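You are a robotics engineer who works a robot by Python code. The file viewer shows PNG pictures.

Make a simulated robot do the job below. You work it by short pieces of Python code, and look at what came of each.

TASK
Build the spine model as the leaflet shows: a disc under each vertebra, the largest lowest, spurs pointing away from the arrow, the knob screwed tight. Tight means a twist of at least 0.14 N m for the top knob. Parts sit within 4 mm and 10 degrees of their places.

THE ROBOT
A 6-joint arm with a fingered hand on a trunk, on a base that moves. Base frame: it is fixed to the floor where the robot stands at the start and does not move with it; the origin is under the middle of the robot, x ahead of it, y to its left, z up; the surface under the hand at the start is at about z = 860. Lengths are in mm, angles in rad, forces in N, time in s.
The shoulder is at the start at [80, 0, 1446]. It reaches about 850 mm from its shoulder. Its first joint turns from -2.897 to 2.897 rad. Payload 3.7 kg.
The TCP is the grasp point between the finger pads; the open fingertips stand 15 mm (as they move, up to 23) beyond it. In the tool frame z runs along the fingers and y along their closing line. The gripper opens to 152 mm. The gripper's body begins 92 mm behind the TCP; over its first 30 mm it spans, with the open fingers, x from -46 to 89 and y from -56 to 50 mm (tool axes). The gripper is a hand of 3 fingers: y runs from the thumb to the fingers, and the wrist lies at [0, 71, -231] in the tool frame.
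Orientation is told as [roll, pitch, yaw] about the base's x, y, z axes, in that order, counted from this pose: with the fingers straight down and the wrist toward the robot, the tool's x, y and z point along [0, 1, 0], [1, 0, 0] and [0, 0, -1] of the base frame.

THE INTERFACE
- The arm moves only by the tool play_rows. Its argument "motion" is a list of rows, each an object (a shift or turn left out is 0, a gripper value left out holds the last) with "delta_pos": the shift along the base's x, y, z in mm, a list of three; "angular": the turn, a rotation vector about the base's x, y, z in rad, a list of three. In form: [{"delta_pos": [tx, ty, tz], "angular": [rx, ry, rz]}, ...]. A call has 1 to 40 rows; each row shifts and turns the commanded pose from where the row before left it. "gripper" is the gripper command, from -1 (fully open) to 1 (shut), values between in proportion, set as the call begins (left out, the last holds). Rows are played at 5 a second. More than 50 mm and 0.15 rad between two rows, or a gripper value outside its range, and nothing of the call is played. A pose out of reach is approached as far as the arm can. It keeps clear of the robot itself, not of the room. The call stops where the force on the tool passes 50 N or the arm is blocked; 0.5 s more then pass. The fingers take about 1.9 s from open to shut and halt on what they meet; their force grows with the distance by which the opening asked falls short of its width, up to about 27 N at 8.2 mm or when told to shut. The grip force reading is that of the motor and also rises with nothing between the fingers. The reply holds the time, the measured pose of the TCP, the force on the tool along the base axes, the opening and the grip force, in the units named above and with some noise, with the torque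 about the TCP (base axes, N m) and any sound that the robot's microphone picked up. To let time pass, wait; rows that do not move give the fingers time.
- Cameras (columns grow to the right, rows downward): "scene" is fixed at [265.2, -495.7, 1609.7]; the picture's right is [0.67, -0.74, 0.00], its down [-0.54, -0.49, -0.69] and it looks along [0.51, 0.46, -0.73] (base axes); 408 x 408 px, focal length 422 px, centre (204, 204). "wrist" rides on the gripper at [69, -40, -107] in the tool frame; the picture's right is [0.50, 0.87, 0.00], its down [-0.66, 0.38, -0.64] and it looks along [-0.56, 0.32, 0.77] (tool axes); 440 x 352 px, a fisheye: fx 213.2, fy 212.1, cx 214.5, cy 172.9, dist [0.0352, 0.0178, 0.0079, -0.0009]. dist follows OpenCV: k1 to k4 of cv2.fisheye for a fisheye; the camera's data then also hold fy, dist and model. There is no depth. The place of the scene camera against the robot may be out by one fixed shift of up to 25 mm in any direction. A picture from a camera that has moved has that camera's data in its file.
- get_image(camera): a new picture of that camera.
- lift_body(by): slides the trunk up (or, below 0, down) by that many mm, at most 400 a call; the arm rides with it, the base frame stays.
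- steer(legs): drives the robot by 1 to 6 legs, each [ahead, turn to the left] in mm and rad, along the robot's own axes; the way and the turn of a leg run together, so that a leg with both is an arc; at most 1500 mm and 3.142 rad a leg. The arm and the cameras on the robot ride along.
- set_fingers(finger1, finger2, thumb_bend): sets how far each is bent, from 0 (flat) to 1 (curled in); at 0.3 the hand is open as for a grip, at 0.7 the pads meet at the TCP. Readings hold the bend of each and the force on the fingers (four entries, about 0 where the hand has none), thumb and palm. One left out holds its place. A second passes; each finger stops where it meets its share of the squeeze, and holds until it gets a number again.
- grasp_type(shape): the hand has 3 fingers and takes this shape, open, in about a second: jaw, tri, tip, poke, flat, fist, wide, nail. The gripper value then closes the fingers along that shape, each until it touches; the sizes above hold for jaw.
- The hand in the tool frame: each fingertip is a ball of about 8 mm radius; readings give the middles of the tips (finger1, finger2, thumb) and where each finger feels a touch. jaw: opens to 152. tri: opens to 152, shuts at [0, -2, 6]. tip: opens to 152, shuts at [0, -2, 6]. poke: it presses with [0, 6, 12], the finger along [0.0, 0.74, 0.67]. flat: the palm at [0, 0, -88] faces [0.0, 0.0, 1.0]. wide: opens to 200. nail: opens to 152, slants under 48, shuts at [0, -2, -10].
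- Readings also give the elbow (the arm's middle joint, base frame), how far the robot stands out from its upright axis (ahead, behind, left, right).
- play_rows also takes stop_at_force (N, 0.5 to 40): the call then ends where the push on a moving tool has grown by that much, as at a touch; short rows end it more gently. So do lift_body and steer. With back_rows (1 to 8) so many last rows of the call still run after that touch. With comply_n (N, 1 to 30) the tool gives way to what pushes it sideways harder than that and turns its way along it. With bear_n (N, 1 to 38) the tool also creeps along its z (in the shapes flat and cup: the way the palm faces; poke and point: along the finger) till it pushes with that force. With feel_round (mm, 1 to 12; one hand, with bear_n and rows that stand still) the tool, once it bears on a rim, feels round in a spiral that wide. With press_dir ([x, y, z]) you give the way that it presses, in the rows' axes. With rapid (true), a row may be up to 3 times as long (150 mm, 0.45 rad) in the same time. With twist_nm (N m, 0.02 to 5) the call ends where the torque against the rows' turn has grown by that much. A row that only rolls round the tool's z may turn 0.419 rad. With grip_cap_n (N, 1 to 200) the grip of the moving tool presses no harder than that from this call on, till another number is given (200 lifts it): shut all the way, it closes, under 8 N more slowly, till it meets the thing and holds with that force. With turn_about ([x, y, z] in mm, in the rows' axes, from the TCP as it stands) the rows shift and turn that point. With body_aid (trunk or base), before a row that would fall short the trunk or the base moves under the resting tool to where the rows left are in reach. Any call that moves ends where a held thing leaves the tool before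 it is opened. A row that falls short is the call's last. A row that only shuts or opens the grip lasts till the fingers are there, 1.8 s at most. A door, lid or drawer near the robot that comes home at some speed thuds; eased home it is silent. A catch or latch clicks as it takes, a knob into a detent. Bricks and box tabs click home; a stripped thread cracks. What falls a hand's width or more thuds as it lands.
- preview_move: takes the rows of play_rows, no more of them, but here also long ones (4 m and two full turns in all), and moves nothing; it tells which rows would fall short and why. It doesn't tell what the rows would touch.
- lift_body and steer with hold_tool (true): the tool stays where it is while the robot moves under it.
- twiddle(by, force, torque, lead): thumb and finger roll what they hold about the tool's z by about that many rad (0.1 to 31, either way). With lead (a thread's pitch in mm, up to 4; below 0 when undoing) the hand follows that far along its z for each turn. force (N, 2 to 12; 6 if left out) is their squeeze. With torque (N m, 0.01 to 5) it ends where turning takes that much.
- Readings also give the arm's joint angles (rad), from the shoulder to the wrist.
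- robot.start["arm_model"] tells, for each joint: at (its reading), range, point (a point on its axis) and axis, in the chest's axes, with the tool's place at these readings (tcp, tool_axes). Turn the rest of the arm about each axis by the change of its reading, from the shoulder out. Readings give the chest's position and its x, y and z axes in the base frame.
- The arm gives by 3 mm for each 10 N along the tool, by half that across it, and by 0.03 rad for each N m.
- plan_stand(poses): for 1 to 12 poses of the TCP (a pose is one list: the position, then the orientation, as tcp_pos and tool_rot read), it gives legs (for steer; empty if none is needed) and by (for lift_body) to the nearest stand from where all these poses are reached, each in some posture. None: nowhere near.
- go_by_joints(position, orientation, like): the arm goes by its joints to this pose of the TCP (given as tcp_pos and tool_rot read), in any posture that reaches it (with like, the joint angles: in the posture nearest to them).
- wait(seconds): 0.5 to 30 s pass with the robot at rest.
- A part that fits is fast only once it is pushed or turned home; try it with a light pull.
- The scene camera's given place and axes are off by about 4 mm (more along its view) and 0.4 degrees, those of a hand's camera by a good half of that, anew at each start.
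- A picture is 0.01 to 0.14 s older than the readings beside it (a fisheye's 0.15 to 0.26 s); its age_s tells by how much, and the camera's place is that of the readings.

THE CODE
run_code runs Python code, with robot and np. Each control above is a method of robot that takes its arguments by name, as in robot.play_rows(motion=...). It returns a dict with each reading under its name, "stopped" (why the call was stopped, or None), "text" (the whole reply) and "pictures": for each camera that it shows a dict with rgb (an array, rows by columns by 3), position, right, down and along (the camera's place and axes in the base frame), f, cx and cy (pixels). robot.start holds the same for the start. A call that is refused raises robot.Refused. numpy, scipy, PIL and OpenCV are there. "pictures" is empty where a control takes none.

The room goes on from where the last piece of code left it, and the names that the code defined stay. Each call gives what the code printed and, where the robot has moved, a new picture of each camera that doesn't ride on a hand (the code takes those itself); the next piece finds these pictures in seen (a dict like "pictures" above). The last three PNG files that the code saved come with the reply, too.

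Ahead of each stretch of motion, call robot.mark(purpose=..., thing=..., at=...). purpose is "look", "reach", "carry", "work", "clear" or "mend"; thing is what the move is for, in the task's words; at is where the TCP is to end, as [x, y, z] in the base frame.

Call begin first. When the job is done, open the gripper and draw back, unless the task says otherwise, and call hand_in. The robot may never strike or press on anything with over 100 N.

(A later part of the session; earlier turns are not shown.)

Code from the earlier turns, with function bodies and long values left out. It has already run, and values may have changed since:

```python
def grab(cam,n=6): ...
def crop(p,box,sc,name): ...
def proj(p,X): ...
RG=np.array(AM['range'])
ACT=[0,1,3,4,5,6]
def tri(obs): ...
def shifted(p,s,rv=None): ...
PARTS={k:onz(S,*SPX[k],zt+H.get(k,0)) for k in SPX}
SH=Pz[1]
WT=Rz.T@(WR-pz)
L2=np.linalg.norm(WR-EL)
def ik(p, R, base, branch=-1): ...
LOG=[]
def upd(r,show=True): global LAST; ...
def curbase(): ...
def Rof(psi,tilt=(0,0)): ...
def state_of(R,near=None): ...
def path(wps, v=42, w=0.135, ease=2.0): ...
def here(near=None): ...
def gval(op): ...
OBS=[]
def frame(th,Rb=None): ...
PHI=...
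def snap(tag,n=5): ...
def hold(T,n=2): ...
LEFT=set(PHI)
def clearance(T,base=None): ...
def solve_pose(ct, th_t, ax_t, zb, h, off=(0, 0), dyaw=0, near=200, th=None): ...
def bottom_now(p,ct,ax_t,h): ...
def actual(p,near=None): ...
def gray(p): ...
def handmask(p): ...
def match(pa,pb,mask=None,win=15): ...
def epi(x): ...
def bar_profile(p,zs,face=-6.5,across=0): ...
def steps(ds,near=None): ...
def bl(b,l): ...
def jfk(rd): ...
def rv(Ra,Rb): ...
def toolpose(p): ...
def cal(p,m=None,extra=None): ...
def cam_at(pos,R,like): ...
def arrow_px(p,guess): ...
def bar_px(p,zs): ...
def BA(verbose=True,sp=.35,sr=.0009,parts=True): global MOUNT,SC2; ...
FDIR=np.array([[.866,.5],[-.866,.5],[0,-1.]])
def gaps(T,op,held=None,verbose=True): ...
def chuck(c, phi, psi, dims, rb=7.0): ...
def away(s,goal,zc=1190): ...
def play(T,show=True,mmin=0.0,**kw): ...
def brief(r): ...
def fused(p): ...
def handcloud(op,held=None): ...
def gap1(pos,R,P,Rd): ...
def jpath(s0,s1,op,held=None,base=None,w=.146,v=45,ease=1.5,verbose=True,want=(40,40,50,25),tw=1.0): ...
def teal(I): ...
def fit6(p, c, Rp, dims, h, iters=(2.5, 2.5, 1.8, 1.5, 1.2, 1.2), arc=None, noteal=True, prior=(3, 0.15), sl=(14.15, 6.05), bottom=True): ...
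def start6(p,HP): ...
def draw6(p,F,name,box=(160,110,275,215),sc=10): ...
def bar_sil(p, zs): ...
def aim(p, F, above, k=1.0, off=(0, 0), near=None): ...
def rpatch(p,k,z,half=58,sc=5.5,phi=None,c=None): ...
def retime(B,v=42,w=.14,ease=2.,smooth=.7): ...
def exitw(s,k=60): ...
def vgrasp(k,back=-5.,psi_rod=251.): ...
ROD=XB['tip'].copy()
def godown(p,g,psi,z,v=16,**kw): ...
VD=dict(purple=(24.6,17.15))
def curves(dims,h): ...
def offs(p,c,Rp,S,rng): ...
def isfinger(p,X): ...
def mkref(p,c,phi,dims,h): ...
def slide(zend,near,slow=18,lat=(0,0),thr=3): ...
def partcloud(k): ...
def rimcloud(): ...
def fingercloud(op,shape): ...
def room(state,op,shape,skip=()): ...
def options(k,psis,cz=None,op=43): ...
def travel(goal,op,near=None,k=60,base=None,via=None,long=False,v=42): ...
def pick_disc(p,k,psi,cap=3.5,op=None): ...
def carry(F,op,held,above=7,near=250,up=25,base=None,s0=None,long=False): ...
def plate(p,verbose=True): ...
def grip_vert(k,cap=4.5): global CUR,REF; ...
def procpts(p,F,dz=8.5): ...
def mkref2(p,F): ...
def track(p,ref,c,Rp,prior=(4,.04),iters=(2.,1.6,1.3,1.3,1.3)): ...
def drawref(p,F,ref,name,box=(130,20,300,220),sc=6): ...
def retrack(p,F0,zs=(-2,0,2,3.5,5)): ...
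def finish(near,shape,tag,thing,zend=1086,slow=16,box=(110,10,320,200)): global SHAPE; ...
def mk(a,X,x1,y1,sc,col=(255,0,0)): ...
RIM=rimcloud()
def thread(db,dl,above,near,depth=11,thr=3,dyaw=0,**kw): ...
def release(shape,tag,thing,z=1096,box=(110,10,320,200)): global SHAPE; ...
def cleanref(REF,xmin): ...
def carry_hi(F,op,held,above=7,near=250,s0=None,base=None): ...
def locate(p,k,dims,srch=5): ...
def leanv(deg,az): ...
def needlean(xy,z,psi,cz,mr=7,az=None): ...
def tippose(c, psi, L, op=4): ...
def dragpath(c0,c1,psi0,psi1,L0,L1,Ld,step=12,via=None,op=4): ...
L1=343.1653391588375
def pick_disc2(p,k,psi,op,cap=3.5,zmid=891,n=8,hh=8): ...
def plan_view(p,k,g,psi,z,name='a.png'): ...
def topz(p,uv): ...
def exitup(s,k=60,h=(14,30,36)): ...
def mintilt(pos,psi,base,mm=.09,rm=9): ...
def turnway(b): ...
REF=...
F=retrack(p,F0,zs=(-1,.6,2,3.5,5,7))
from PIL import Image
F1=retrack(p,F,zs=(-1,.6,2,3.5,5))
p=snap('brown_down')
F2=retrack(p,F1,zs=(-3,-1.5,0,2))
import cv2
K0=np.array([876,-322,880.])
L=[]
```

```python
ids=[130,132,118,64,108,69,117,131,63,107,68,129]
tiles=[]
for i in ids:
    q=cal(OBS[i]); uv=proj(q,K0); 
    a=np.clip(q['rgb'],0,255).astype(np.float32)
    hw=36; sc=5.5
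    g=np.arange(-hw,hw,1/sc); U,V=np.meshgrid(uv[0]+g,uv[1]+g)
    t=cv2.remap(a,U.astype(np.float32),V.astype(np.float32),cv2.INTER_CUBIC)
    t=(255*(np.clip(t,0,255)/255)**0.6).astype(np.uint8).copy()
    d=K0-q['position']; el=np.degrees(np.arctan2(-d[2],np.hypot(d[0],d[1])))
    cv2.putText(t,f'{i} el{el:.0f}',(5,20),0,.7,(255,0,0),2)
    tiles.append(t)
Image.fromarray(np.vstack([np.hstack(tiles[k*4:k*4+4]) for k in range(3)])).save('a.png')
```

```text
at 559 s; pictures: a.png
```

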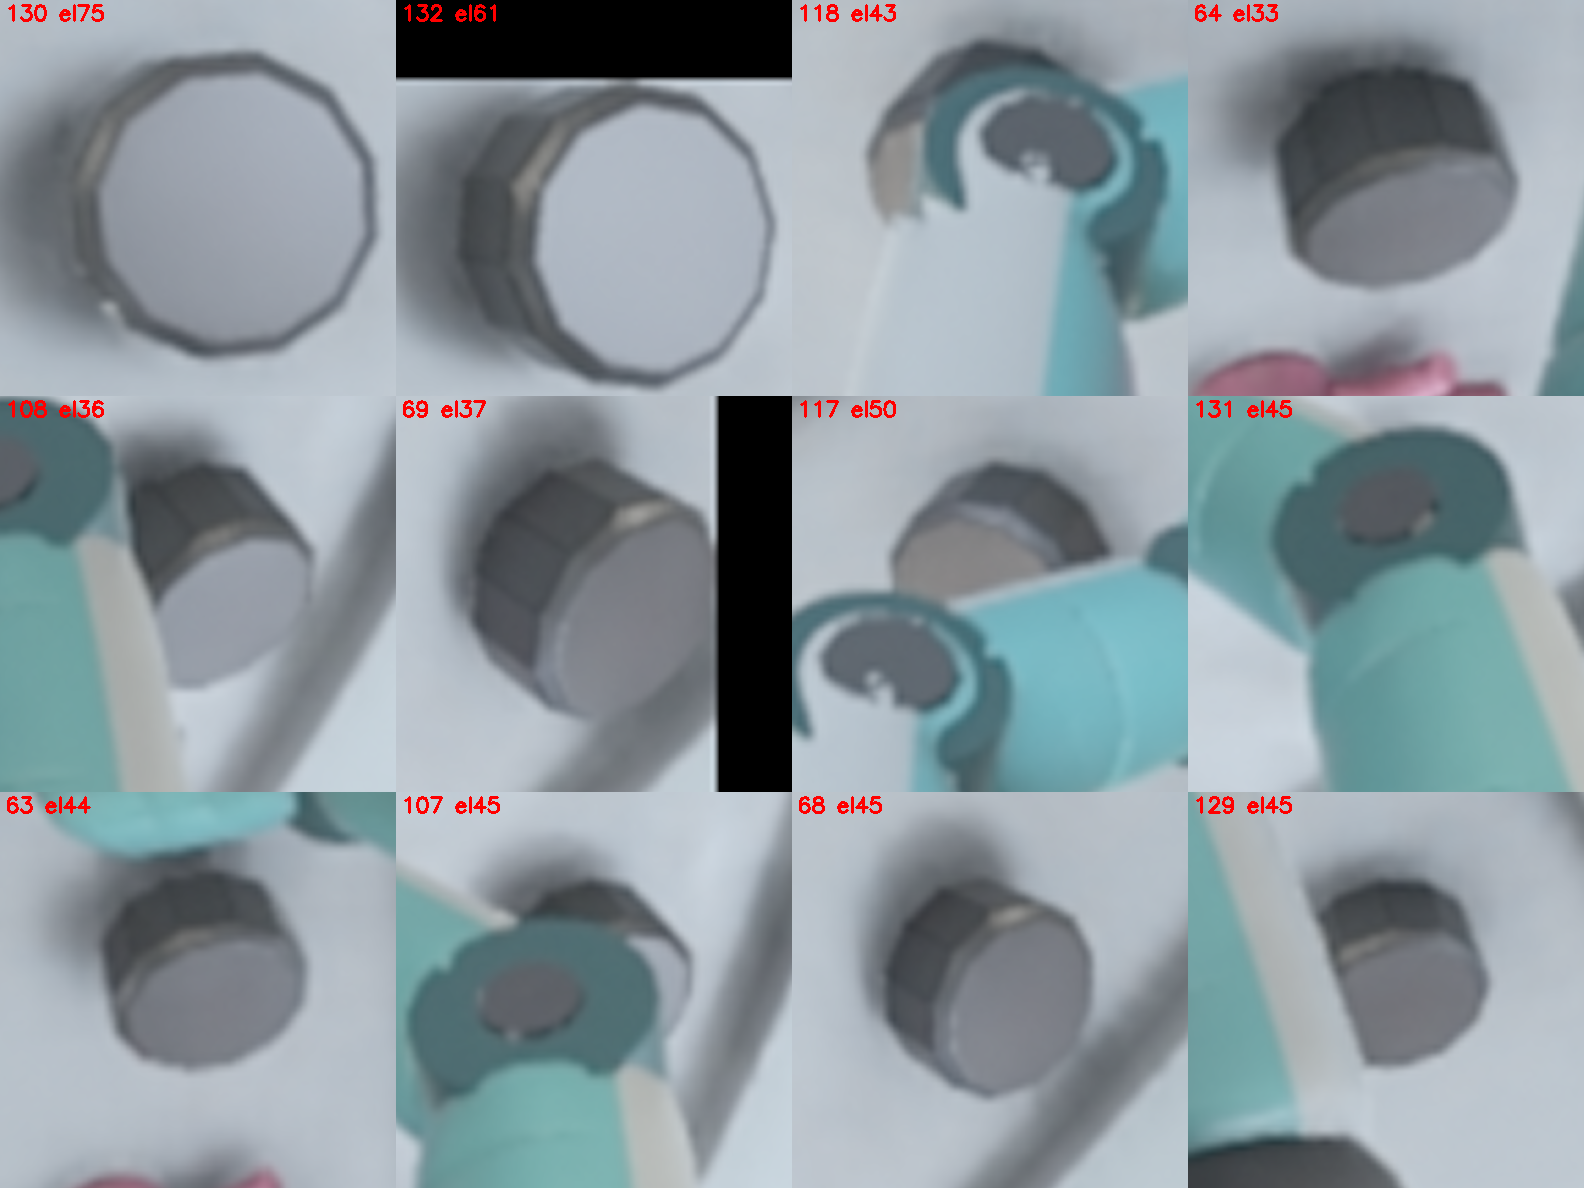

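```python
from scipy.optimize import least_squares
from scipy.spatial import ConvexHull
from scipy.ndimage import map_coordinates, gaussian_filter
def kverts(x,Rm=None):
    # x: cx,cy,ztop,yaw(deg),R,ch,H ; Rm rotation about top centre
    a=np.radians(x[3])+np.arange(12)*np.pi/6; u=np.stack([np.cos(a),np.sin(a),0*a],-1)
    R,c,H=x[4:7]
    top=u*(R-c); sh=u*R+[0,0,-c]; bo=u*R+[0,0,-H]
    V=np.vstack([top,sh,bo])
    if Rm is not None: V=V@Rm.T
    return V+np.array(x[:3])
def kedges(q,V):
    uv=proj(q,V); h=ConvexHull(uv).vertices
    E=[(h[i],h[(i+1)%len(h)],'s') for i in range(len(h))]
    hs={frozenset(e[:2]) for e in E}
    E+=[(i,(i+1)%12,'t') for i in range(12) if frozenset((i,(i+1)%12)) not in hs]
    return E
def kdraw(q,V,c,hw=36,sc=5.5,gam=.6):
    uv=proj(q,c); a=np.clip(q['rgb'],0,255).astype(np.float32)
    g=np.arange(-hw,hw,1/sc); U,W=np.meshgrid(uv[0]+g,uv[1]+g)
    t=cv2.remap(a,U.astype(np.float32),W.astype(np.float32),cv2.INTER_CUBIC)
    t=(255*(np.clip(t,0,255)/255)**gam).astype(np.uint8).copy()
    for i,j,k in kedges(q,V):
        for s in np.linspace(0,1,4):
            w=(proj(q,V[i]*(1-s)+V[j]*s)-uv+hw)*sc
            cv2.circle(t,(int(round(w[0])),int(round(w[1]))),1,(255,0,0) if k=='s' else (0,255,0),-1)
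    return t
KX=np.array([876,-322,884,0,15,1.2,14.])
QS={i:cal(OBS[i]) for i in [130,132,64,108,69,63,68,129]}
# rough centre of top face from crops
pts={130:(228,208),132:(652-396,238),64:(1408-1188,222),63:(212,1000-792),68:(1018-792,1003-792)}
ob=[]
for i,(a_,b_) in pts.items():
    uv=proj(QS[i],K0); ob.append((QS[i],uv[0]+a_/5.5-36,uv[1]+b_/5.5-36))
X,res=tri(ob); print(X,res)
KX[:3]=X
V=kverts(KX)
tiles=[kdraw(q,V,K0) for q in QS.values()]
Image.fromarray(np.vstack([np.hstack(tiles[k*4:k*4+4]) for k in range(2)])).save('a.png')
```

```text
[ 874.74739887 -323.58469278  884.1935399 ] [array([ 0.16, -0.93]), array([-3.65, -6.18]), array([-0.74,  0.94]), array([0.34, 2.35]), array([-2.26,  1.77])]
at 559 s; pictures: a.png
```

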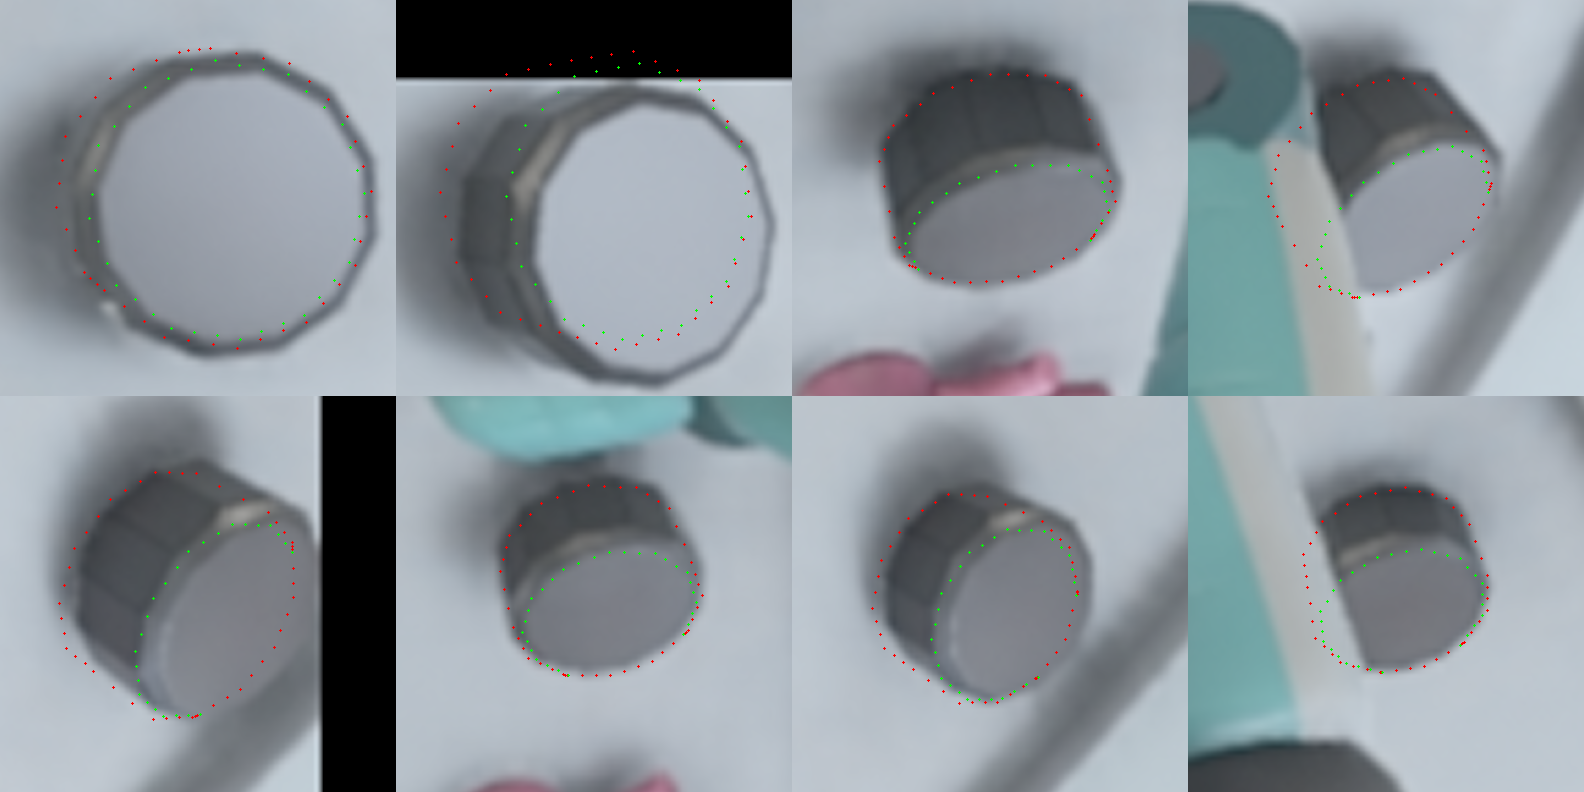

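```python
def kmeas(q,V,off=(0,0),rng=2.5,mask=None,sig=.6):
    g=gaussian_filter(np.asarray(q['rgb'],float).mean(-1)**.6,sig); out=[]
    H_,W_=g.shape
    cen=proj(q,V.mean(0))+off
    for i,j,k in kedges(q,V):
        A=proj(q,V[i])+off; B=proj(q,V[j])+off; Ln=np.linalg.norm(B-A)
        if Ln<2.5: continue
        n=np.array([B[1]-A[1],A[0]-B[0]])/Ln
        c0=cen if k=='s' else proj(q,V[:12].mean(0))+off
        if n@((A+B)/2-c0)<0: n=-n
        for s in np.linspace(.2,.8,max(1,int(Ln/3.5))) if Ln>7 else [.5]:
            P=proj(q,V[i]*(1-s)+V[j]*s)+off
            if not(3<P[0]<W_-4 and 3<P[1]<H_-4): continue
            if mask is not None and mask(P+2*n): continue
            t=np.arange(-rng-.5,rng+.51,.1); S=P+t[:,None]*n
            v=map_coordinates(g,[S[:,1],S[:,0]],order=3,mode='nearest'); d=(v[10:]-v[:-10])*(1 if k=='s' else -1); tt=t[5:-5]
            m=d.argmax()
            if m in(0,len(d)-1) or d[m]<.5: continue
            out.append((i,j,s,P+tt[m]*n,n,d[m],k))
    return out
def teal(q):
    a=np.asarray(q['rgb'],float); m=(a[...,1]-a[...,0])>22
    m=cv2.dilate(m.astype(np.uint8),np.ones((5,5),np.uint8))>0
    return lambda P: m[int(np.clip(round(P[1]),0,m.shape[0]-1)),int(np.clip(round(P[0]),0,m.shape[1]-1))]
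use=[130,132,64,69,63,68]
OFF={130:np.array([1.,1]),132:np.array([3.6,6.2]),64:np.array([.5,-.5]),69:np.array([3.,-1.5]),63:np.array([0,-1.]),68:np.array([2.3,-1.5])}
best=None
for yaw0 in (0,10,20):
    x=KX.copy(); x[3]=yaw0; off={k:v.copy() for k,v in OFF.items()}
    for it in range(5):
        M={i:kmeas(QS[i],kverts(x),off[i],rng=2.5 if it<2 else 1.5,mask=teal(QS[i])) for i in use}
        def f(z):
            V=kverts(z[:7]); r=[]
            for n_,i in enumerate(use):
                o=z[7+2*n_:9+2*n_]
                for a,b_,s,P,n,w,k in M[i]: r.append((proj(QS[i],V[a]*(1-s)+V[b_]*s)+o-P)@n/.3)
                r+=list(o/(4 if i==132 else 1.5))
            return np.array(r)
        s_=least_squares(f,np.r_[x,np.concatenate([off[i] for i in use])],loss='soft_l1')
        x=s_.x[:7]; off={i:s_.x[7+2*n_:9+2*n_] for n_,i in enumerate(use)}
    print(x.round(2),round(s_.cost/len(s_.fun),3),len(s_.fun),{i:o.round(1) for i,o in off.items()})
    if best is None or s_.cost/len(s_.fun)<best[0]: best=(s_.cost/len(s_.fun),x.copy(),off)
KX=best[1]; tiles=[]
for i in use:
    q=dict(QS[i]); 
    q['rgb']=cv2.warpAffine(np.asarray(q['rgb'],np.float32),np.float32([[1,0,-best[2][i][0]],[0,1,-best[2][i][1]]]),(440,352),flags=cv2.INTER_CUBIC)
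    tiles.append(kdraw(q,kverts(KX),K0,sc=7))
Image.fromarray(np.vstack([np.hstack(tiles[k*3:k*3+3]) for k in range(2)])).save('a.png')
print([(i,o.get('tag')) for i,o in enumerate(OBS[:14])])
```

```text
[ 873.04 -324.16  882.15   11.16   16.12    2.29   15.24] 0.405 293 {130: array([-0.4, -0.2]), 132: array([4.3, 4.5]), 64: array([0.7, 2. ]), 69: array([ 7.6, -1.2]), 63: array([-0.1,  0. ]), 68: array([ 5.8, -1.6])}
[ 872.69 -324.12  881.68   13.76   16.13    2.29   15.25] 0.398 296 {130: array([-0.5, -0.7]), 132: array([4.4, 4. ]), 64: array([0.9, 2.3]), 69: array([ 8.5, -1.3]), 63: array([ 0.1, -0. ]), 68: array([ 6.5, -1.7])}
[ 872.7  -324.05  881.66   13.77   16.13    2.29   15.25] 0.393 297 {130: array([-0.3, -0.7]), 132: array([4.6, 4. ]), 64: array([1. , 2.3]), 69: array([ 8.6, -1.2]), 63: array([ 0.2, -0. ]), 68: array([ 6.5, -1.6])}
[(0, 'start'), (1, 'turn1'), (2, 'drive'), (3, 'sac_hi'), (4, 'sac_lo'), (5, 'sac_lo2'), (6, 'sac_lo3'), (7, 'sac_at'), (8, 'sac_grip'), (9, 'sac_up'), (10, 'sac_pre'), (11, 'rod1'), (12, 'rod2'), (13, 'sac_in1')]
at 559 s; pictures: a.png
```

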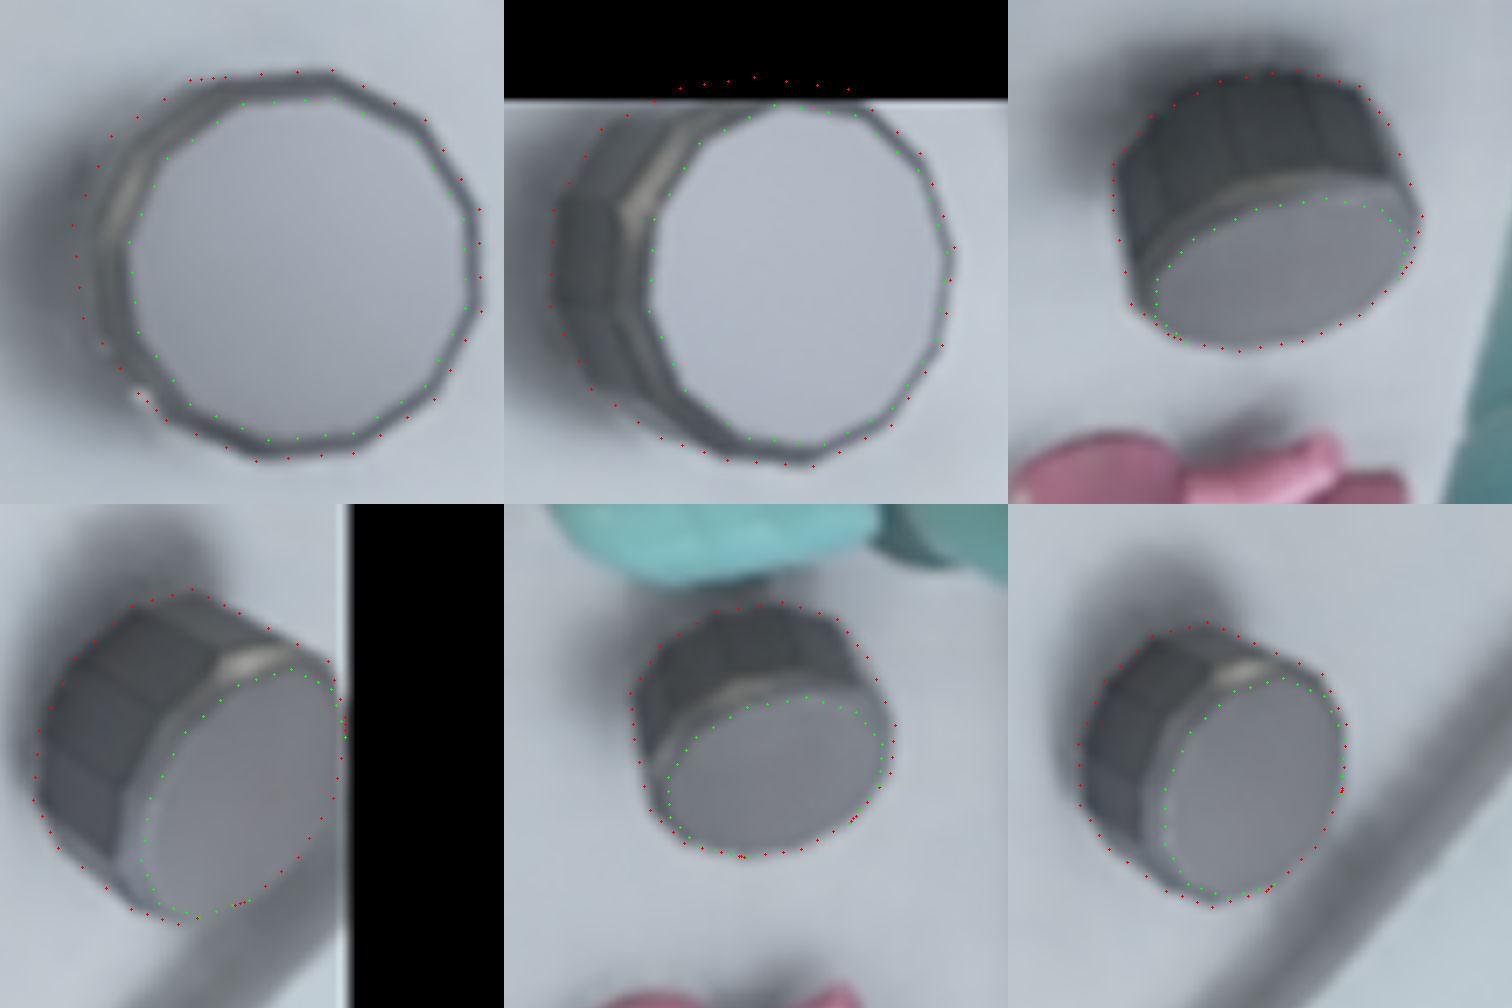

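```python
sc_=shifted(grab('scene',8),SC2[:3],SC2[3:])
crop(sc_,(80,20,210,195),8,'a.png')
crop(sc_,(320,220,368,268),20,'b.png')
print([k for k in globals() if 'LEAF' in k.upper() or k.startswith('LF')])
LC=np.array([830,170,990.]); L=[]
for i,o in enumerate(OBS):
    if o.get('model')!='fisheye': continue
    d=LC-o['position']; uv=proj(o,LC)
    if 30<uv[0]<410 and 30<uv[1]<322 and d@o['along']>0: L.append((round(np.linalg.norm(d)),i,o['tag'],np.round(uv).tolist(),np.round(o['position']).tolist()))
L.sort(); print(*L[:20],sep='\n')
```

```text
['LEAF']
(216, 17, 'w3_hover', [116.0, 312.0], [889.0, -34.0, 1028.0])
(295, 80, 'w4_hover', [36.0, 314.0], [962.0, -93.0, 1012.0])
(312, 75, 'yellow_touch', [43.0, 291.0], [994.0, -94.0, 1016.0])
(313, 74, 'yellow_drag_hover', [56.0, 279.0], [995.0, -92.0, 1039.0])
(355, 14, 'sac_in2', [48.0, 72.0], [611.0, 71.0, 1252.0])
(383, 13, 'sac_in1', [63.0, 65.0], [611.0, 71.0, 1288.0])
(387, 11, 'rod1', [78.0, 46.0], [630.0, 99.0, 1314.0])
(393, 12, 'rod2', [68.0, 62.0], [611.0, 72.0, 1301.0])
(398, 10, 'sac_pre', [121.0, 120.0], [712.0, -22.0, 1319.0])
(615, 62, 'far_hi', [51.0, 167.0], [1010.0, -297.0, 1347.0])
at 559 s; pictures: a.png, b.png
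```

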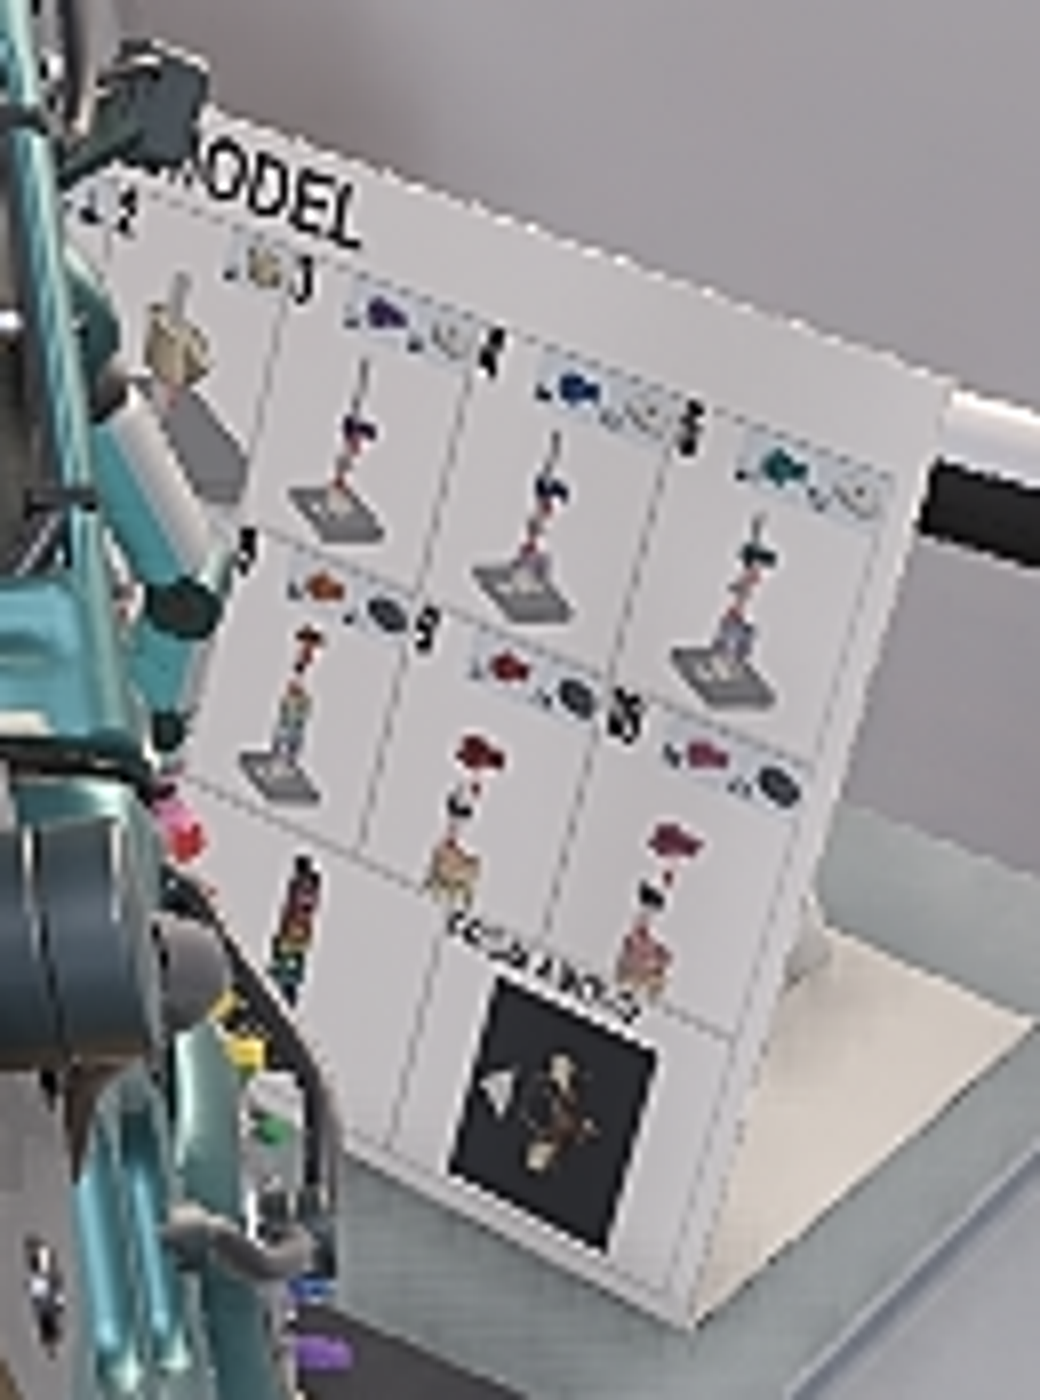

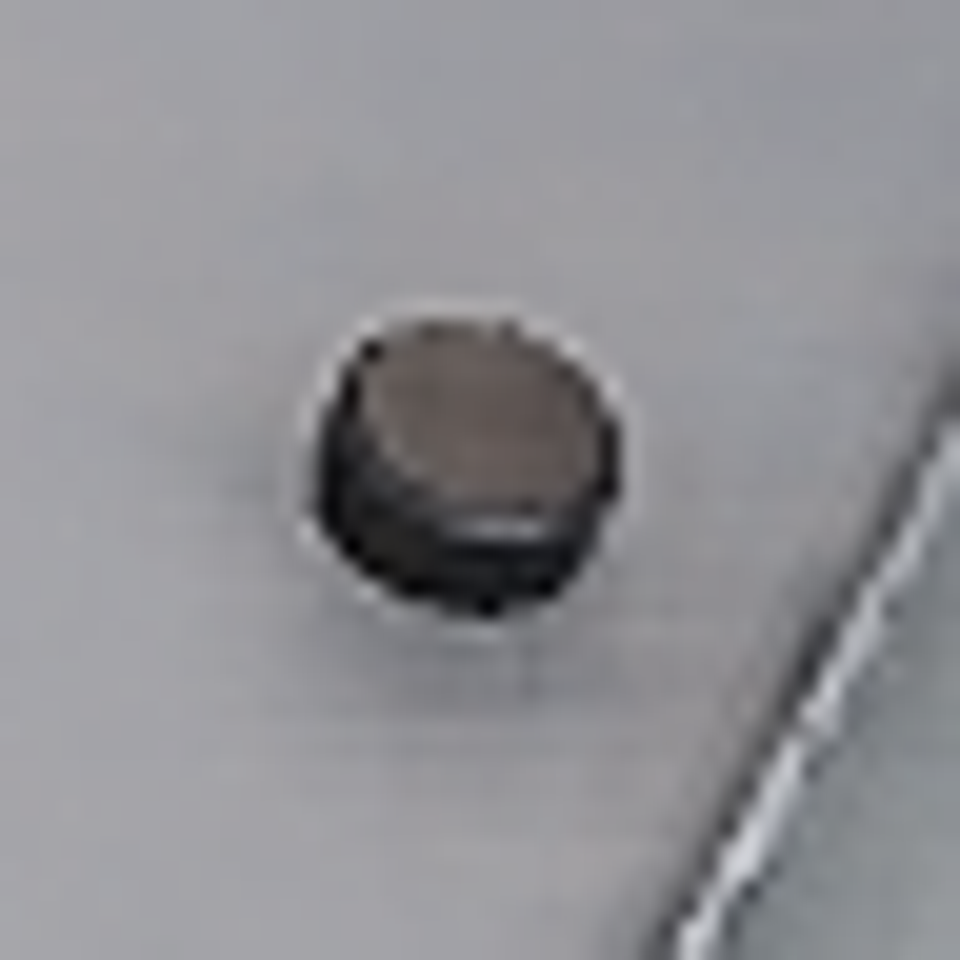

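```python
print(RG, L1,L2,SH,WT)
b=curbase()
for z in (1165,1180):
  for cz in (1478,1440,1400):
    out=[]
    for psi in range(0,360,10):
        q,m,rm,el,W=ik([ROD[0],ROD[1],z],Rof(psi),(*b[:3],cz))
        j=min(ACT,key=lambda i:min(q[i]-RG[i,0],RG[i,1]-q[i]))
        out.append(f'{psi}:'+('ok' if m>.03 and rm>5 else ('R%d'%rm if rm<=5 else 'j%d'%(j+1))))
    print(z,cz,' '.join(out))
tq=np.array([r['ft_torque'] for r in LOG if 'ft_torque' in r]); print(tq[-40:].std(0),tq[-40:].mean(0), np.median(np.abs(tq),0))
print([(i,OBS[i]['tag']) for i in range(120,len(OBS))])
```

```text
[[-2.86234  2.86234]
 [-1.15192  2.16421]
 [ 0.       0.     ]
 [ 0.03491  2.56563]
 [-2.86234  2.86234]
 [-2.00713  0.95993]
 [-3.00197  3.00197]] 343.1653391588375 263.98524343732817 [79.9  0.   0.1] [   0.00199969   70.69992481 -230.60006309]
1165 1478 0:j6 10:j6 20:j6 30:R1 40:R-1 50:R-3 60:R-3 70:R-1 80:R1 90:j6 100:j6 110:j6 120:j6 130:j6 140:j6 150:j6 160:ok 170:ok 180:ok 190:ok 200:ok 210:ok 220:ok 230:j7 240:j7 250:ok 260:ok 270:ok 280:ok 290:ok 300:ok 310:ok 320:j6 330:j6 340:j6 350:j6
1165 1440 0:j6 10:j6 20:j6 30:j6 40:R2 50:R0 60:R0 70:R2 80:j6 90:j6 100:j6 110:j6 120:j6 130:j6 140:j6 150:j6 160:j6 170:ok 180:ok 190:ok 200:ok 210:ok 220:ok 230:j7 240:j7 250:ok 260:ok 270:ok 280:ok 290:ok 300:ok 310:j6 320:j6 330:j6 340:j6 350:j6
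1165 1400 0:j6 10:j6 20:j6 30:j6 40:R3 50:R1 60:R1 70:R3 80:j6 90:j6 100:j6 110:j6 120:j6 130:j6 140:j6 150:j6 160:j6 170:j6 180:ok 190:ok 200:ok 210:ok 220:ok 230:j7 240:j7 250:ok 260:ok 270:ok 280:ok 290:ok 300:j6 310:j6 320:j6 330:j6 340:j6 350:j6
1180 1478 0:j6 10:j6 20:j6 30:R3 40:R0 50:R-1 60:R-1 70:R0 80:R3 90:j6 100:j6 110:j6 120:j6 130:j6 140:j6 150:j6 160:ok 170:ok 180:ok 190:ok 200:ok 210:ok 220:ok 230:j7 240:j7 250:ok 260:ok 270:ok 280:ok 290:ok 300:ok 310:ok 320:j6 330:j6 340:j6 350:j6
1180 1440 0:j6 10:j6 20:j6 30:j6 40:R3 50:R1 60:R1 70:R3 80:j6 90:j6 100:j6 110:j6 120:j6 130:j6 140:j6 150:j6 160:j6 170:ok 180:ok 190:ok 200:ok 210:ok 220:ok 230:j7 240:j7 250:ok 260:ok 270:ok 280:ok 290:ok 300:ok 310:j6 320:j6 330:j6 340:j6 350:j6
1180 1400 0:j6 10:j6 20:j6 30:j6 40:R3 50:R1 60:R1 70:R3 80:j6 90:j6 100:j6 110:j6 120:j6 130:j6 140:j6 150:j6 160:j6 170:j6 180:ok 190:ok 200:ok 210:ok 220:ok 230:j7 240:j7 250:ok 260:ok 270:ok 280:ok 290:ok 300:j6 310:j6 320:j6 330:j6 340:j6 350:j6
[0.02118372 0.02609598 0.01805547] [-0.0025  0.007   0.003 ] [0.02 0.02 0.01]
[(120, 'pink_in'), (121, 'pink_rel'), (122, 'g3_hover'), (123, 'g3_grip'), (124, 'g3_over'), (125, 'g3_in'), (126, 'g3_in2'), (127, 'g3_in3'), (128, 'g3_rel'), (129, 'brown_drag_hover'), (130, 'brown_drag2'), (131, 'brown_twist_hover'), (132, 'brown_twist'), (133, 'brown_drag3'), (134, 'brown_lie'), (135, 'brown_up'), (136, 'brown_hover'), (137, 'brown_grip'), (138, 'brown_over'), (139, 'brown_on'), (140, 'brown_down')]
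at 559 s; pictures: none, as the robot has not moved
```

```python
print(PARTS['brown'],PHI['brown'],VD['brown'],PARTS.get('knob'))
tiles=[]
for i in (134,135,136,137):
    q=cal(OBS[i]); c=PARTS['brown']+np.r_[18*np.cos(np.radians(PHI['brown'])),18*np.sin(np.radians(PHI['brown'])),0]
    uv=proj(q,c); hw=55; sc=7; g=np.arange(-hw,hw,1/sc); U,W=np.meshgrid(np.round(uv[0])+g,np.round(uv[1])+g)
    t=cv2.remap(np.asarray(q['rgb'],np.float32),U.astype(np.float32),W.astype(np.float32),cv2.INTER_CUBIC)
    t=(255*(np.clip(t,0,255)/255)**.7).astype(np.uint8).copy(); tiles.append(t)
    d=c-q['position']; print(i,np.round(uv),q['position'].round(0),'el',np.degrees(np.arctan2(-d[2],np.hypot(*d[:2]))).round(0),'az',np.degrees(np.arctan2(d[1],d[0])).round(0))
Image.fromarray(np.vstack([np.hstack(tiles[:2]),np.hstack(tiles[2:])])).save('a.png')
```

```text
[ 668.69140581 -120.77482259  880.3       ] 102.7 (15.7, 12.1) [ 876.0991001  -322.95843226  882.99852506]
134 [206. 138.] [ 743. -133. 1021.] el 59.0 az 159.0
135 [206. 138.] [ 743. -133. 1022.] el 59.0 az 159.0
136 [211. 113.] [ 653.  -48. 1007.] el 66.0 az -78.0
137 [213. 126.] [652. -50. 986.] el 62.0 az -77.0
at 559 s; pictures: a.png
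```

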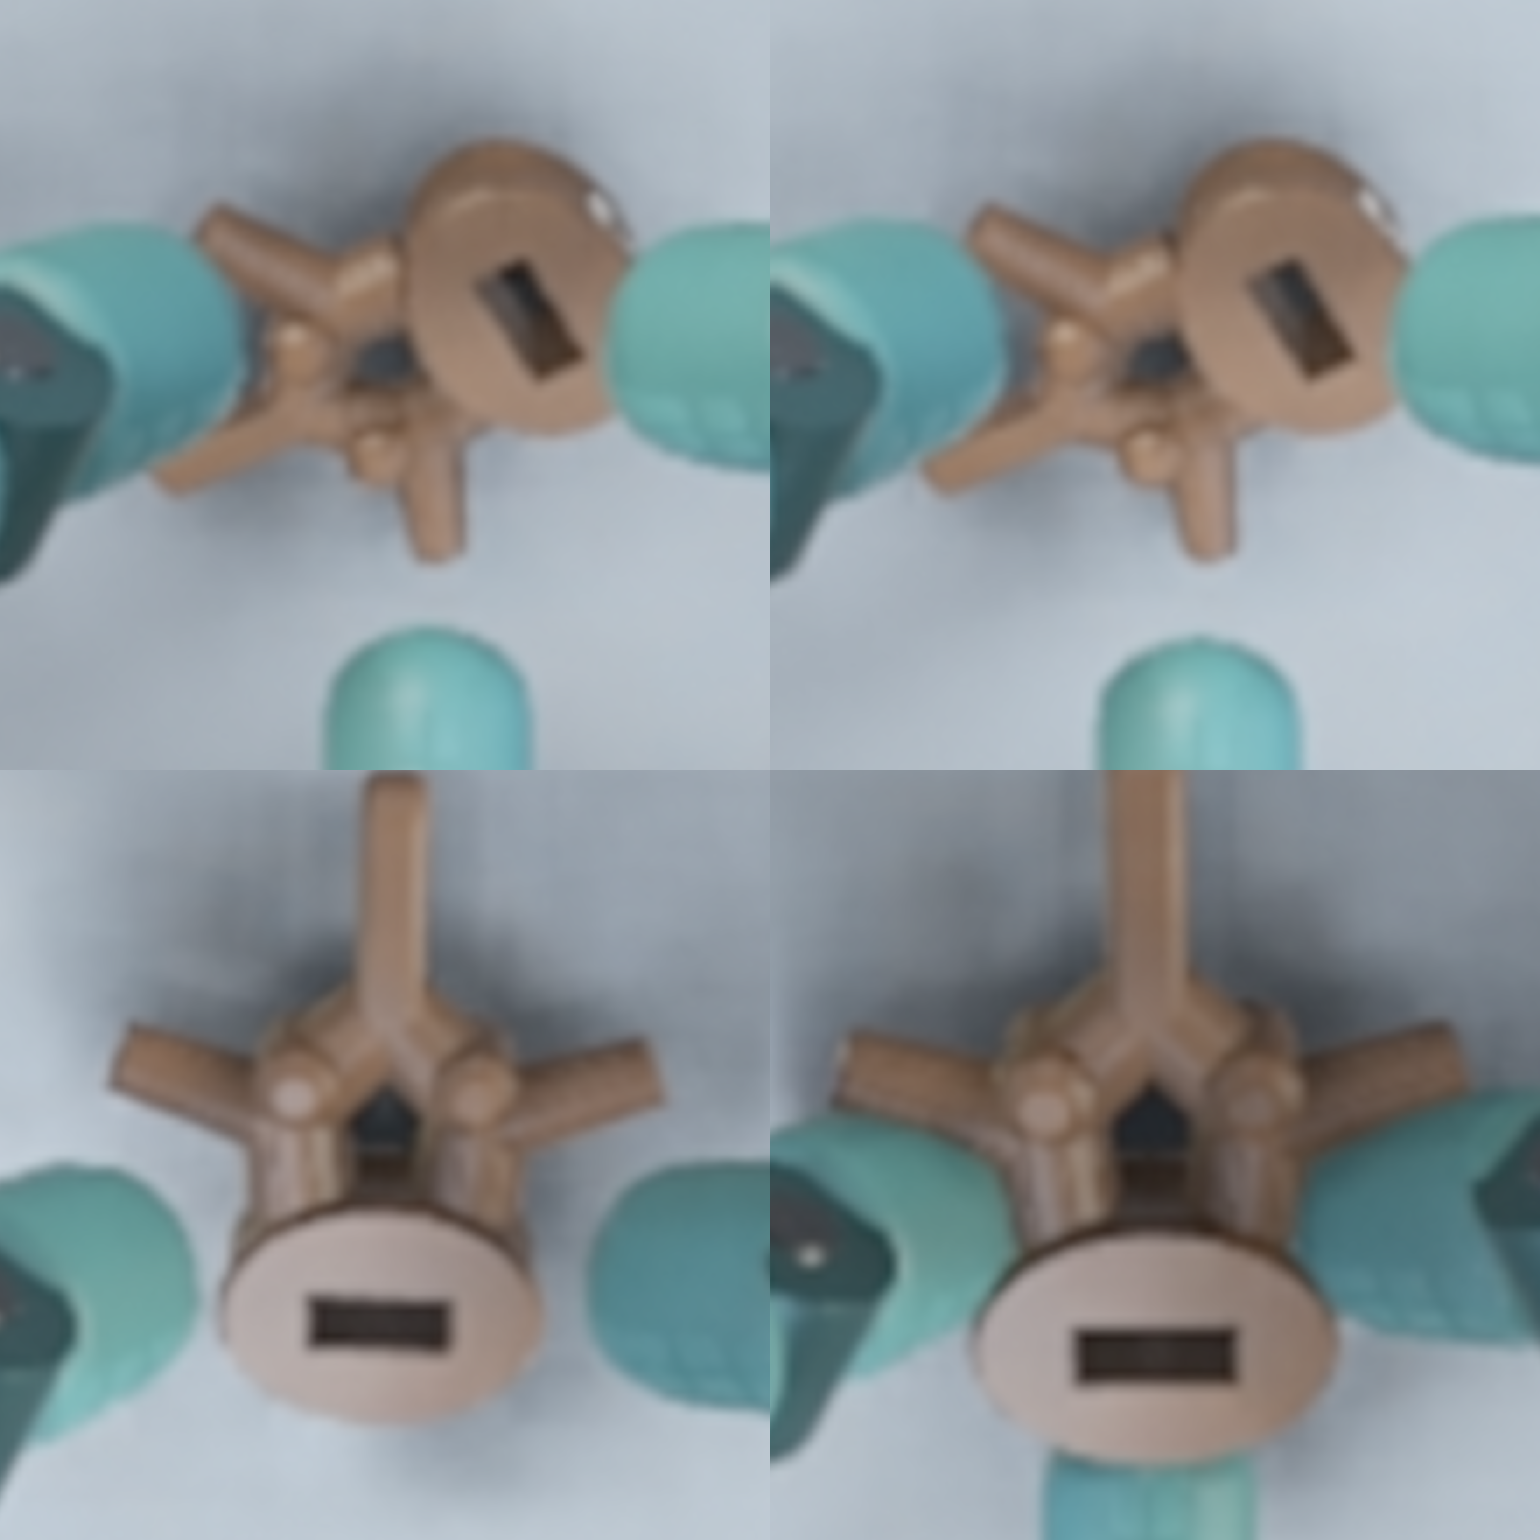

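```python
qa,qb=cal(OBS[135]),cal(OBS[136])
A=lambda x,y:(qa,206-55+x/7,138-55+y/7); B=lambda x,y:(qb,211-55+x/7,113-55+y/7)
S,rs=tri([A(530,320),B(380,554)]); print(S,rs)
for a_,b_ in (((298,348),(482,323)),((378,458),(292,327)),((298,348),(292,327))):
    X,rs=tri([A(*a_),B(*b_)]); d=X-S; print(d.round(1),np.hypot(*d[:2]).round(1),(np.degrees(np.arctan2(d[1],d[0]))-PHI['brown']).round(0),rs)
print(len(RIM),RIM[np.argsort(np.linalg.norm(RIM[:,:2]-[874,-324],axis=1))[:3]])
```

```text
[ 668.39794655 -120.39880954  881.37734174] [array([-0.36, -0.22]), array([-0.38,  0.26])]
[ 3.2 25.1 -2.1] 25.3 -20.0 [array([-0.23, -0.11]), array([-0.26,  0.16])]
[-13.   21.   -1.3] 24.7 19.0 [array([0.26, 0.16]), array([ 0.33, -0.21])]
[-7.3 22.8 -9.3] 23.9 5.0 [array([7.57, 5.43]), array([10.31, -5.02])]
1280 [[ 881.20754717 -370.28301887  875.5           2.5       ]
 [ 881.20754717 -370.28301887  870.            2.5       ]
 [ 878.09433962 -370.70440252  870.            2.5       ]]
at 559 s; pictures: none, as the robot has not moved
```

```python
PARTS['knob']=np.array([874.,-324,882.5]); PHI['knob']=0.
b=curbase()
for psi in (208.8,238.8,268.8):
    o=[]
    for cz in (1478,1440,1420,1400,1380,1360,1340,1300,1260):
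        q,m,rm,el,W=ik([874,-324,883],Rof(psi),(*b[:3],cz)); q2,m2,rm2,el2,W2=ik([874,-324,925],Rof(psi),(*b[:3],cz))
        o.append(f'{cz}: m{m:.2f}/{m2:.2f} r{rm:.0f} e{el[2]:.0f}')
    print(psi,' | '.join(o))
    print('    ',room(np.array([874,-324,883,psi,0,0]),46,'tip',skip=('knob',)), LEFT)
for i in (122,129,131,136): print(OBS[i]['tag'],OBS[i]['cmd'][0].round(0),state_of(OBS[i]['cmd'][1]).round(0),OBS[i]['rd']['chest position'][2], (OBS[i]['cmd'][0]-fused(OBS[i])[0]).round(1))
```

```text
208.8 1478: m0.20/0.20 r-35 e1283 | 1440: m0.20/0.51 r-14 e1260 | 1420: m0.20/0.66 r-3 e1248 | 1400: m0.49/0.61 r6 e1200 | 1380: m0.66/0.57 r16 e1168 | 1360: m0.61/0.53 r24 e1143 | 1340: m0.57/0.50 r32 e1121 | 1300: m0.51/0.45 r47 e1083 | 1260: m0.46/0.41 r59 e1051
     {'rim': 1.9} set()
238.8 1478: m0.20/0.20 r-59 e1290 | 1440: m0.20/0.20 r-39 e1267 | 1420: m0.20/0.20 r-29 e1255 | 1400: m0.20/0.20 r-19 e1243 | 1380: m0.20/0.50 r-10 e1232 | 1360: m0.20/0.63 r-2 e1221 | 1340: m0.48/0.59 r6 e1174 | 1300: m0.59/0.47 r20 e1122 | 1260: m0.48/0.38 r31 e1084
     {'rim': 3.5} set()
268.8 1478: m0.20/0.20 r-89 e1299 | 1440: m0.20/0.20 r-70 e1275 | 1420: m0.20/0.20 r-61 e1263 | 1400: m0.20/0.20 r-52 e1251 | 1380: m0.20/0.20 r-43 e1240 | 1360: m0.20/0.20 r-36 e1228 | 1340: m0.20/0.20 r-28 e1218 | 1300: m0.20/0.20 r-15 e1197 | 1260: m0.20/0.26 r-4 e1178
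     {'rim': 13.4} set()
g3_hover [ 891. -145.  903.] [207.   0.   0.] 1285.5 [ 1.1 -4.3  1.3]
brown_drag_hover [1020. -279.  924.] [197.   8. -25.] 1240.2 [ 0.9 -4.9  1.1]
brown_twist_hover [ 849. -255.  905.] [285.   0.  -0.] 1240.2 [ 0.2 -4.8  1.1]
brown_hover [ 671. -128.  905.] [344.  -0.  -0.] 1478.6 [ 0.3 -4.7  2.8]
at 559 s; pictures: none, as the robot has not moved
```

```python
Mb=frame(PHI['brown'])[:2,:2]
pe=[]
for a_,b_ in (((212,224),(652,303)),((437,552),(122,287))):
    X,rs=tri([A(*a_),B(*b_)]); d=X-S; v=Mb.T@d[:2]; print(v.round(1),d[2].round(1),rs); pe.append(np.r_[v,d[2]])
pb=np.array([np.mean([x[0] for x in pe]),np.mean([abs(x[1]) for x in pe]),np.mean([x[2] for x in pe])])
# in the tool frame now
th=np.radians(F2['th']); sp=np.array([np.sin(th),np.cos(th),0]); lt=np.array([-sp[1],sp[0],0])
for sg in (1,-1):
    E=F2['ct']+sp*pb[0]+sg*lt*pb[1]+[0,0,-pb[2]]
    for d in FDIR:
        d3=np.r_[d,0]; rr=E@d3; 
        if rr>10: print(sg,'r at pass',rr.round(1),'dist',np.linalg.norm(E-(d3*rr+[0,0,6])).round(1))
```

```text
[ 24.9 -24.5] -6.6 [array([-0.39, -0.17]), array([-0.43,  0.23])]
[25.7 24.4] -4.1 [array([-0.32, -0.21]), array([-0.41,  0.29])]
1 r at pass 35.6 dist 11.0
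-1 r at pass 34.0 dist 11.9
at 559 s; pictures: none, as the robot has not moved
```

```python
robot.mark(purpose='clear',thing='brown vertebra',at=[592.2,149.0,1186.0])
s=here(250)
T=np.vstack([[s]*4,path([s,s+[0,0,38,0,0,0]],v=12,ease=1.5)[1:]])
r=play(T,gripper=gval(39),grip_cap_n=200); print(r.get('heard'))
r=upd(robot.grasp_type(shape='tip')); SHAPE='tip'; print(r.get('heard'))
p=snap('brown_rel'); crop(p,(130,20,300,220),6,'a.png')
```

```text
t 562.0 tcp [592.1, 148.7, 1186.5] F [0.0, -0.4, 0.2] w 38.2 gf 0.1 ff [0.1, 0.0, 0.0] chest z 1478.6 STOP: None
None
t 562.9 tcp [592.0, 148.6, 1186.0] F [-0.2, 0.6, 0.0] w 142.4 gf 0.1 ff [0.0, 0.0, 0.1] chest z 1478.6 STOP: None
None
  snap 141 brown_rel tool [ 592.3  149.1 1187.1] [250.63   0.15  -0.19] cmd [ 592.4  145.6 1189.1] [250.22   0.     0.  ]
at 563 s; pictures: scene, a.png
```

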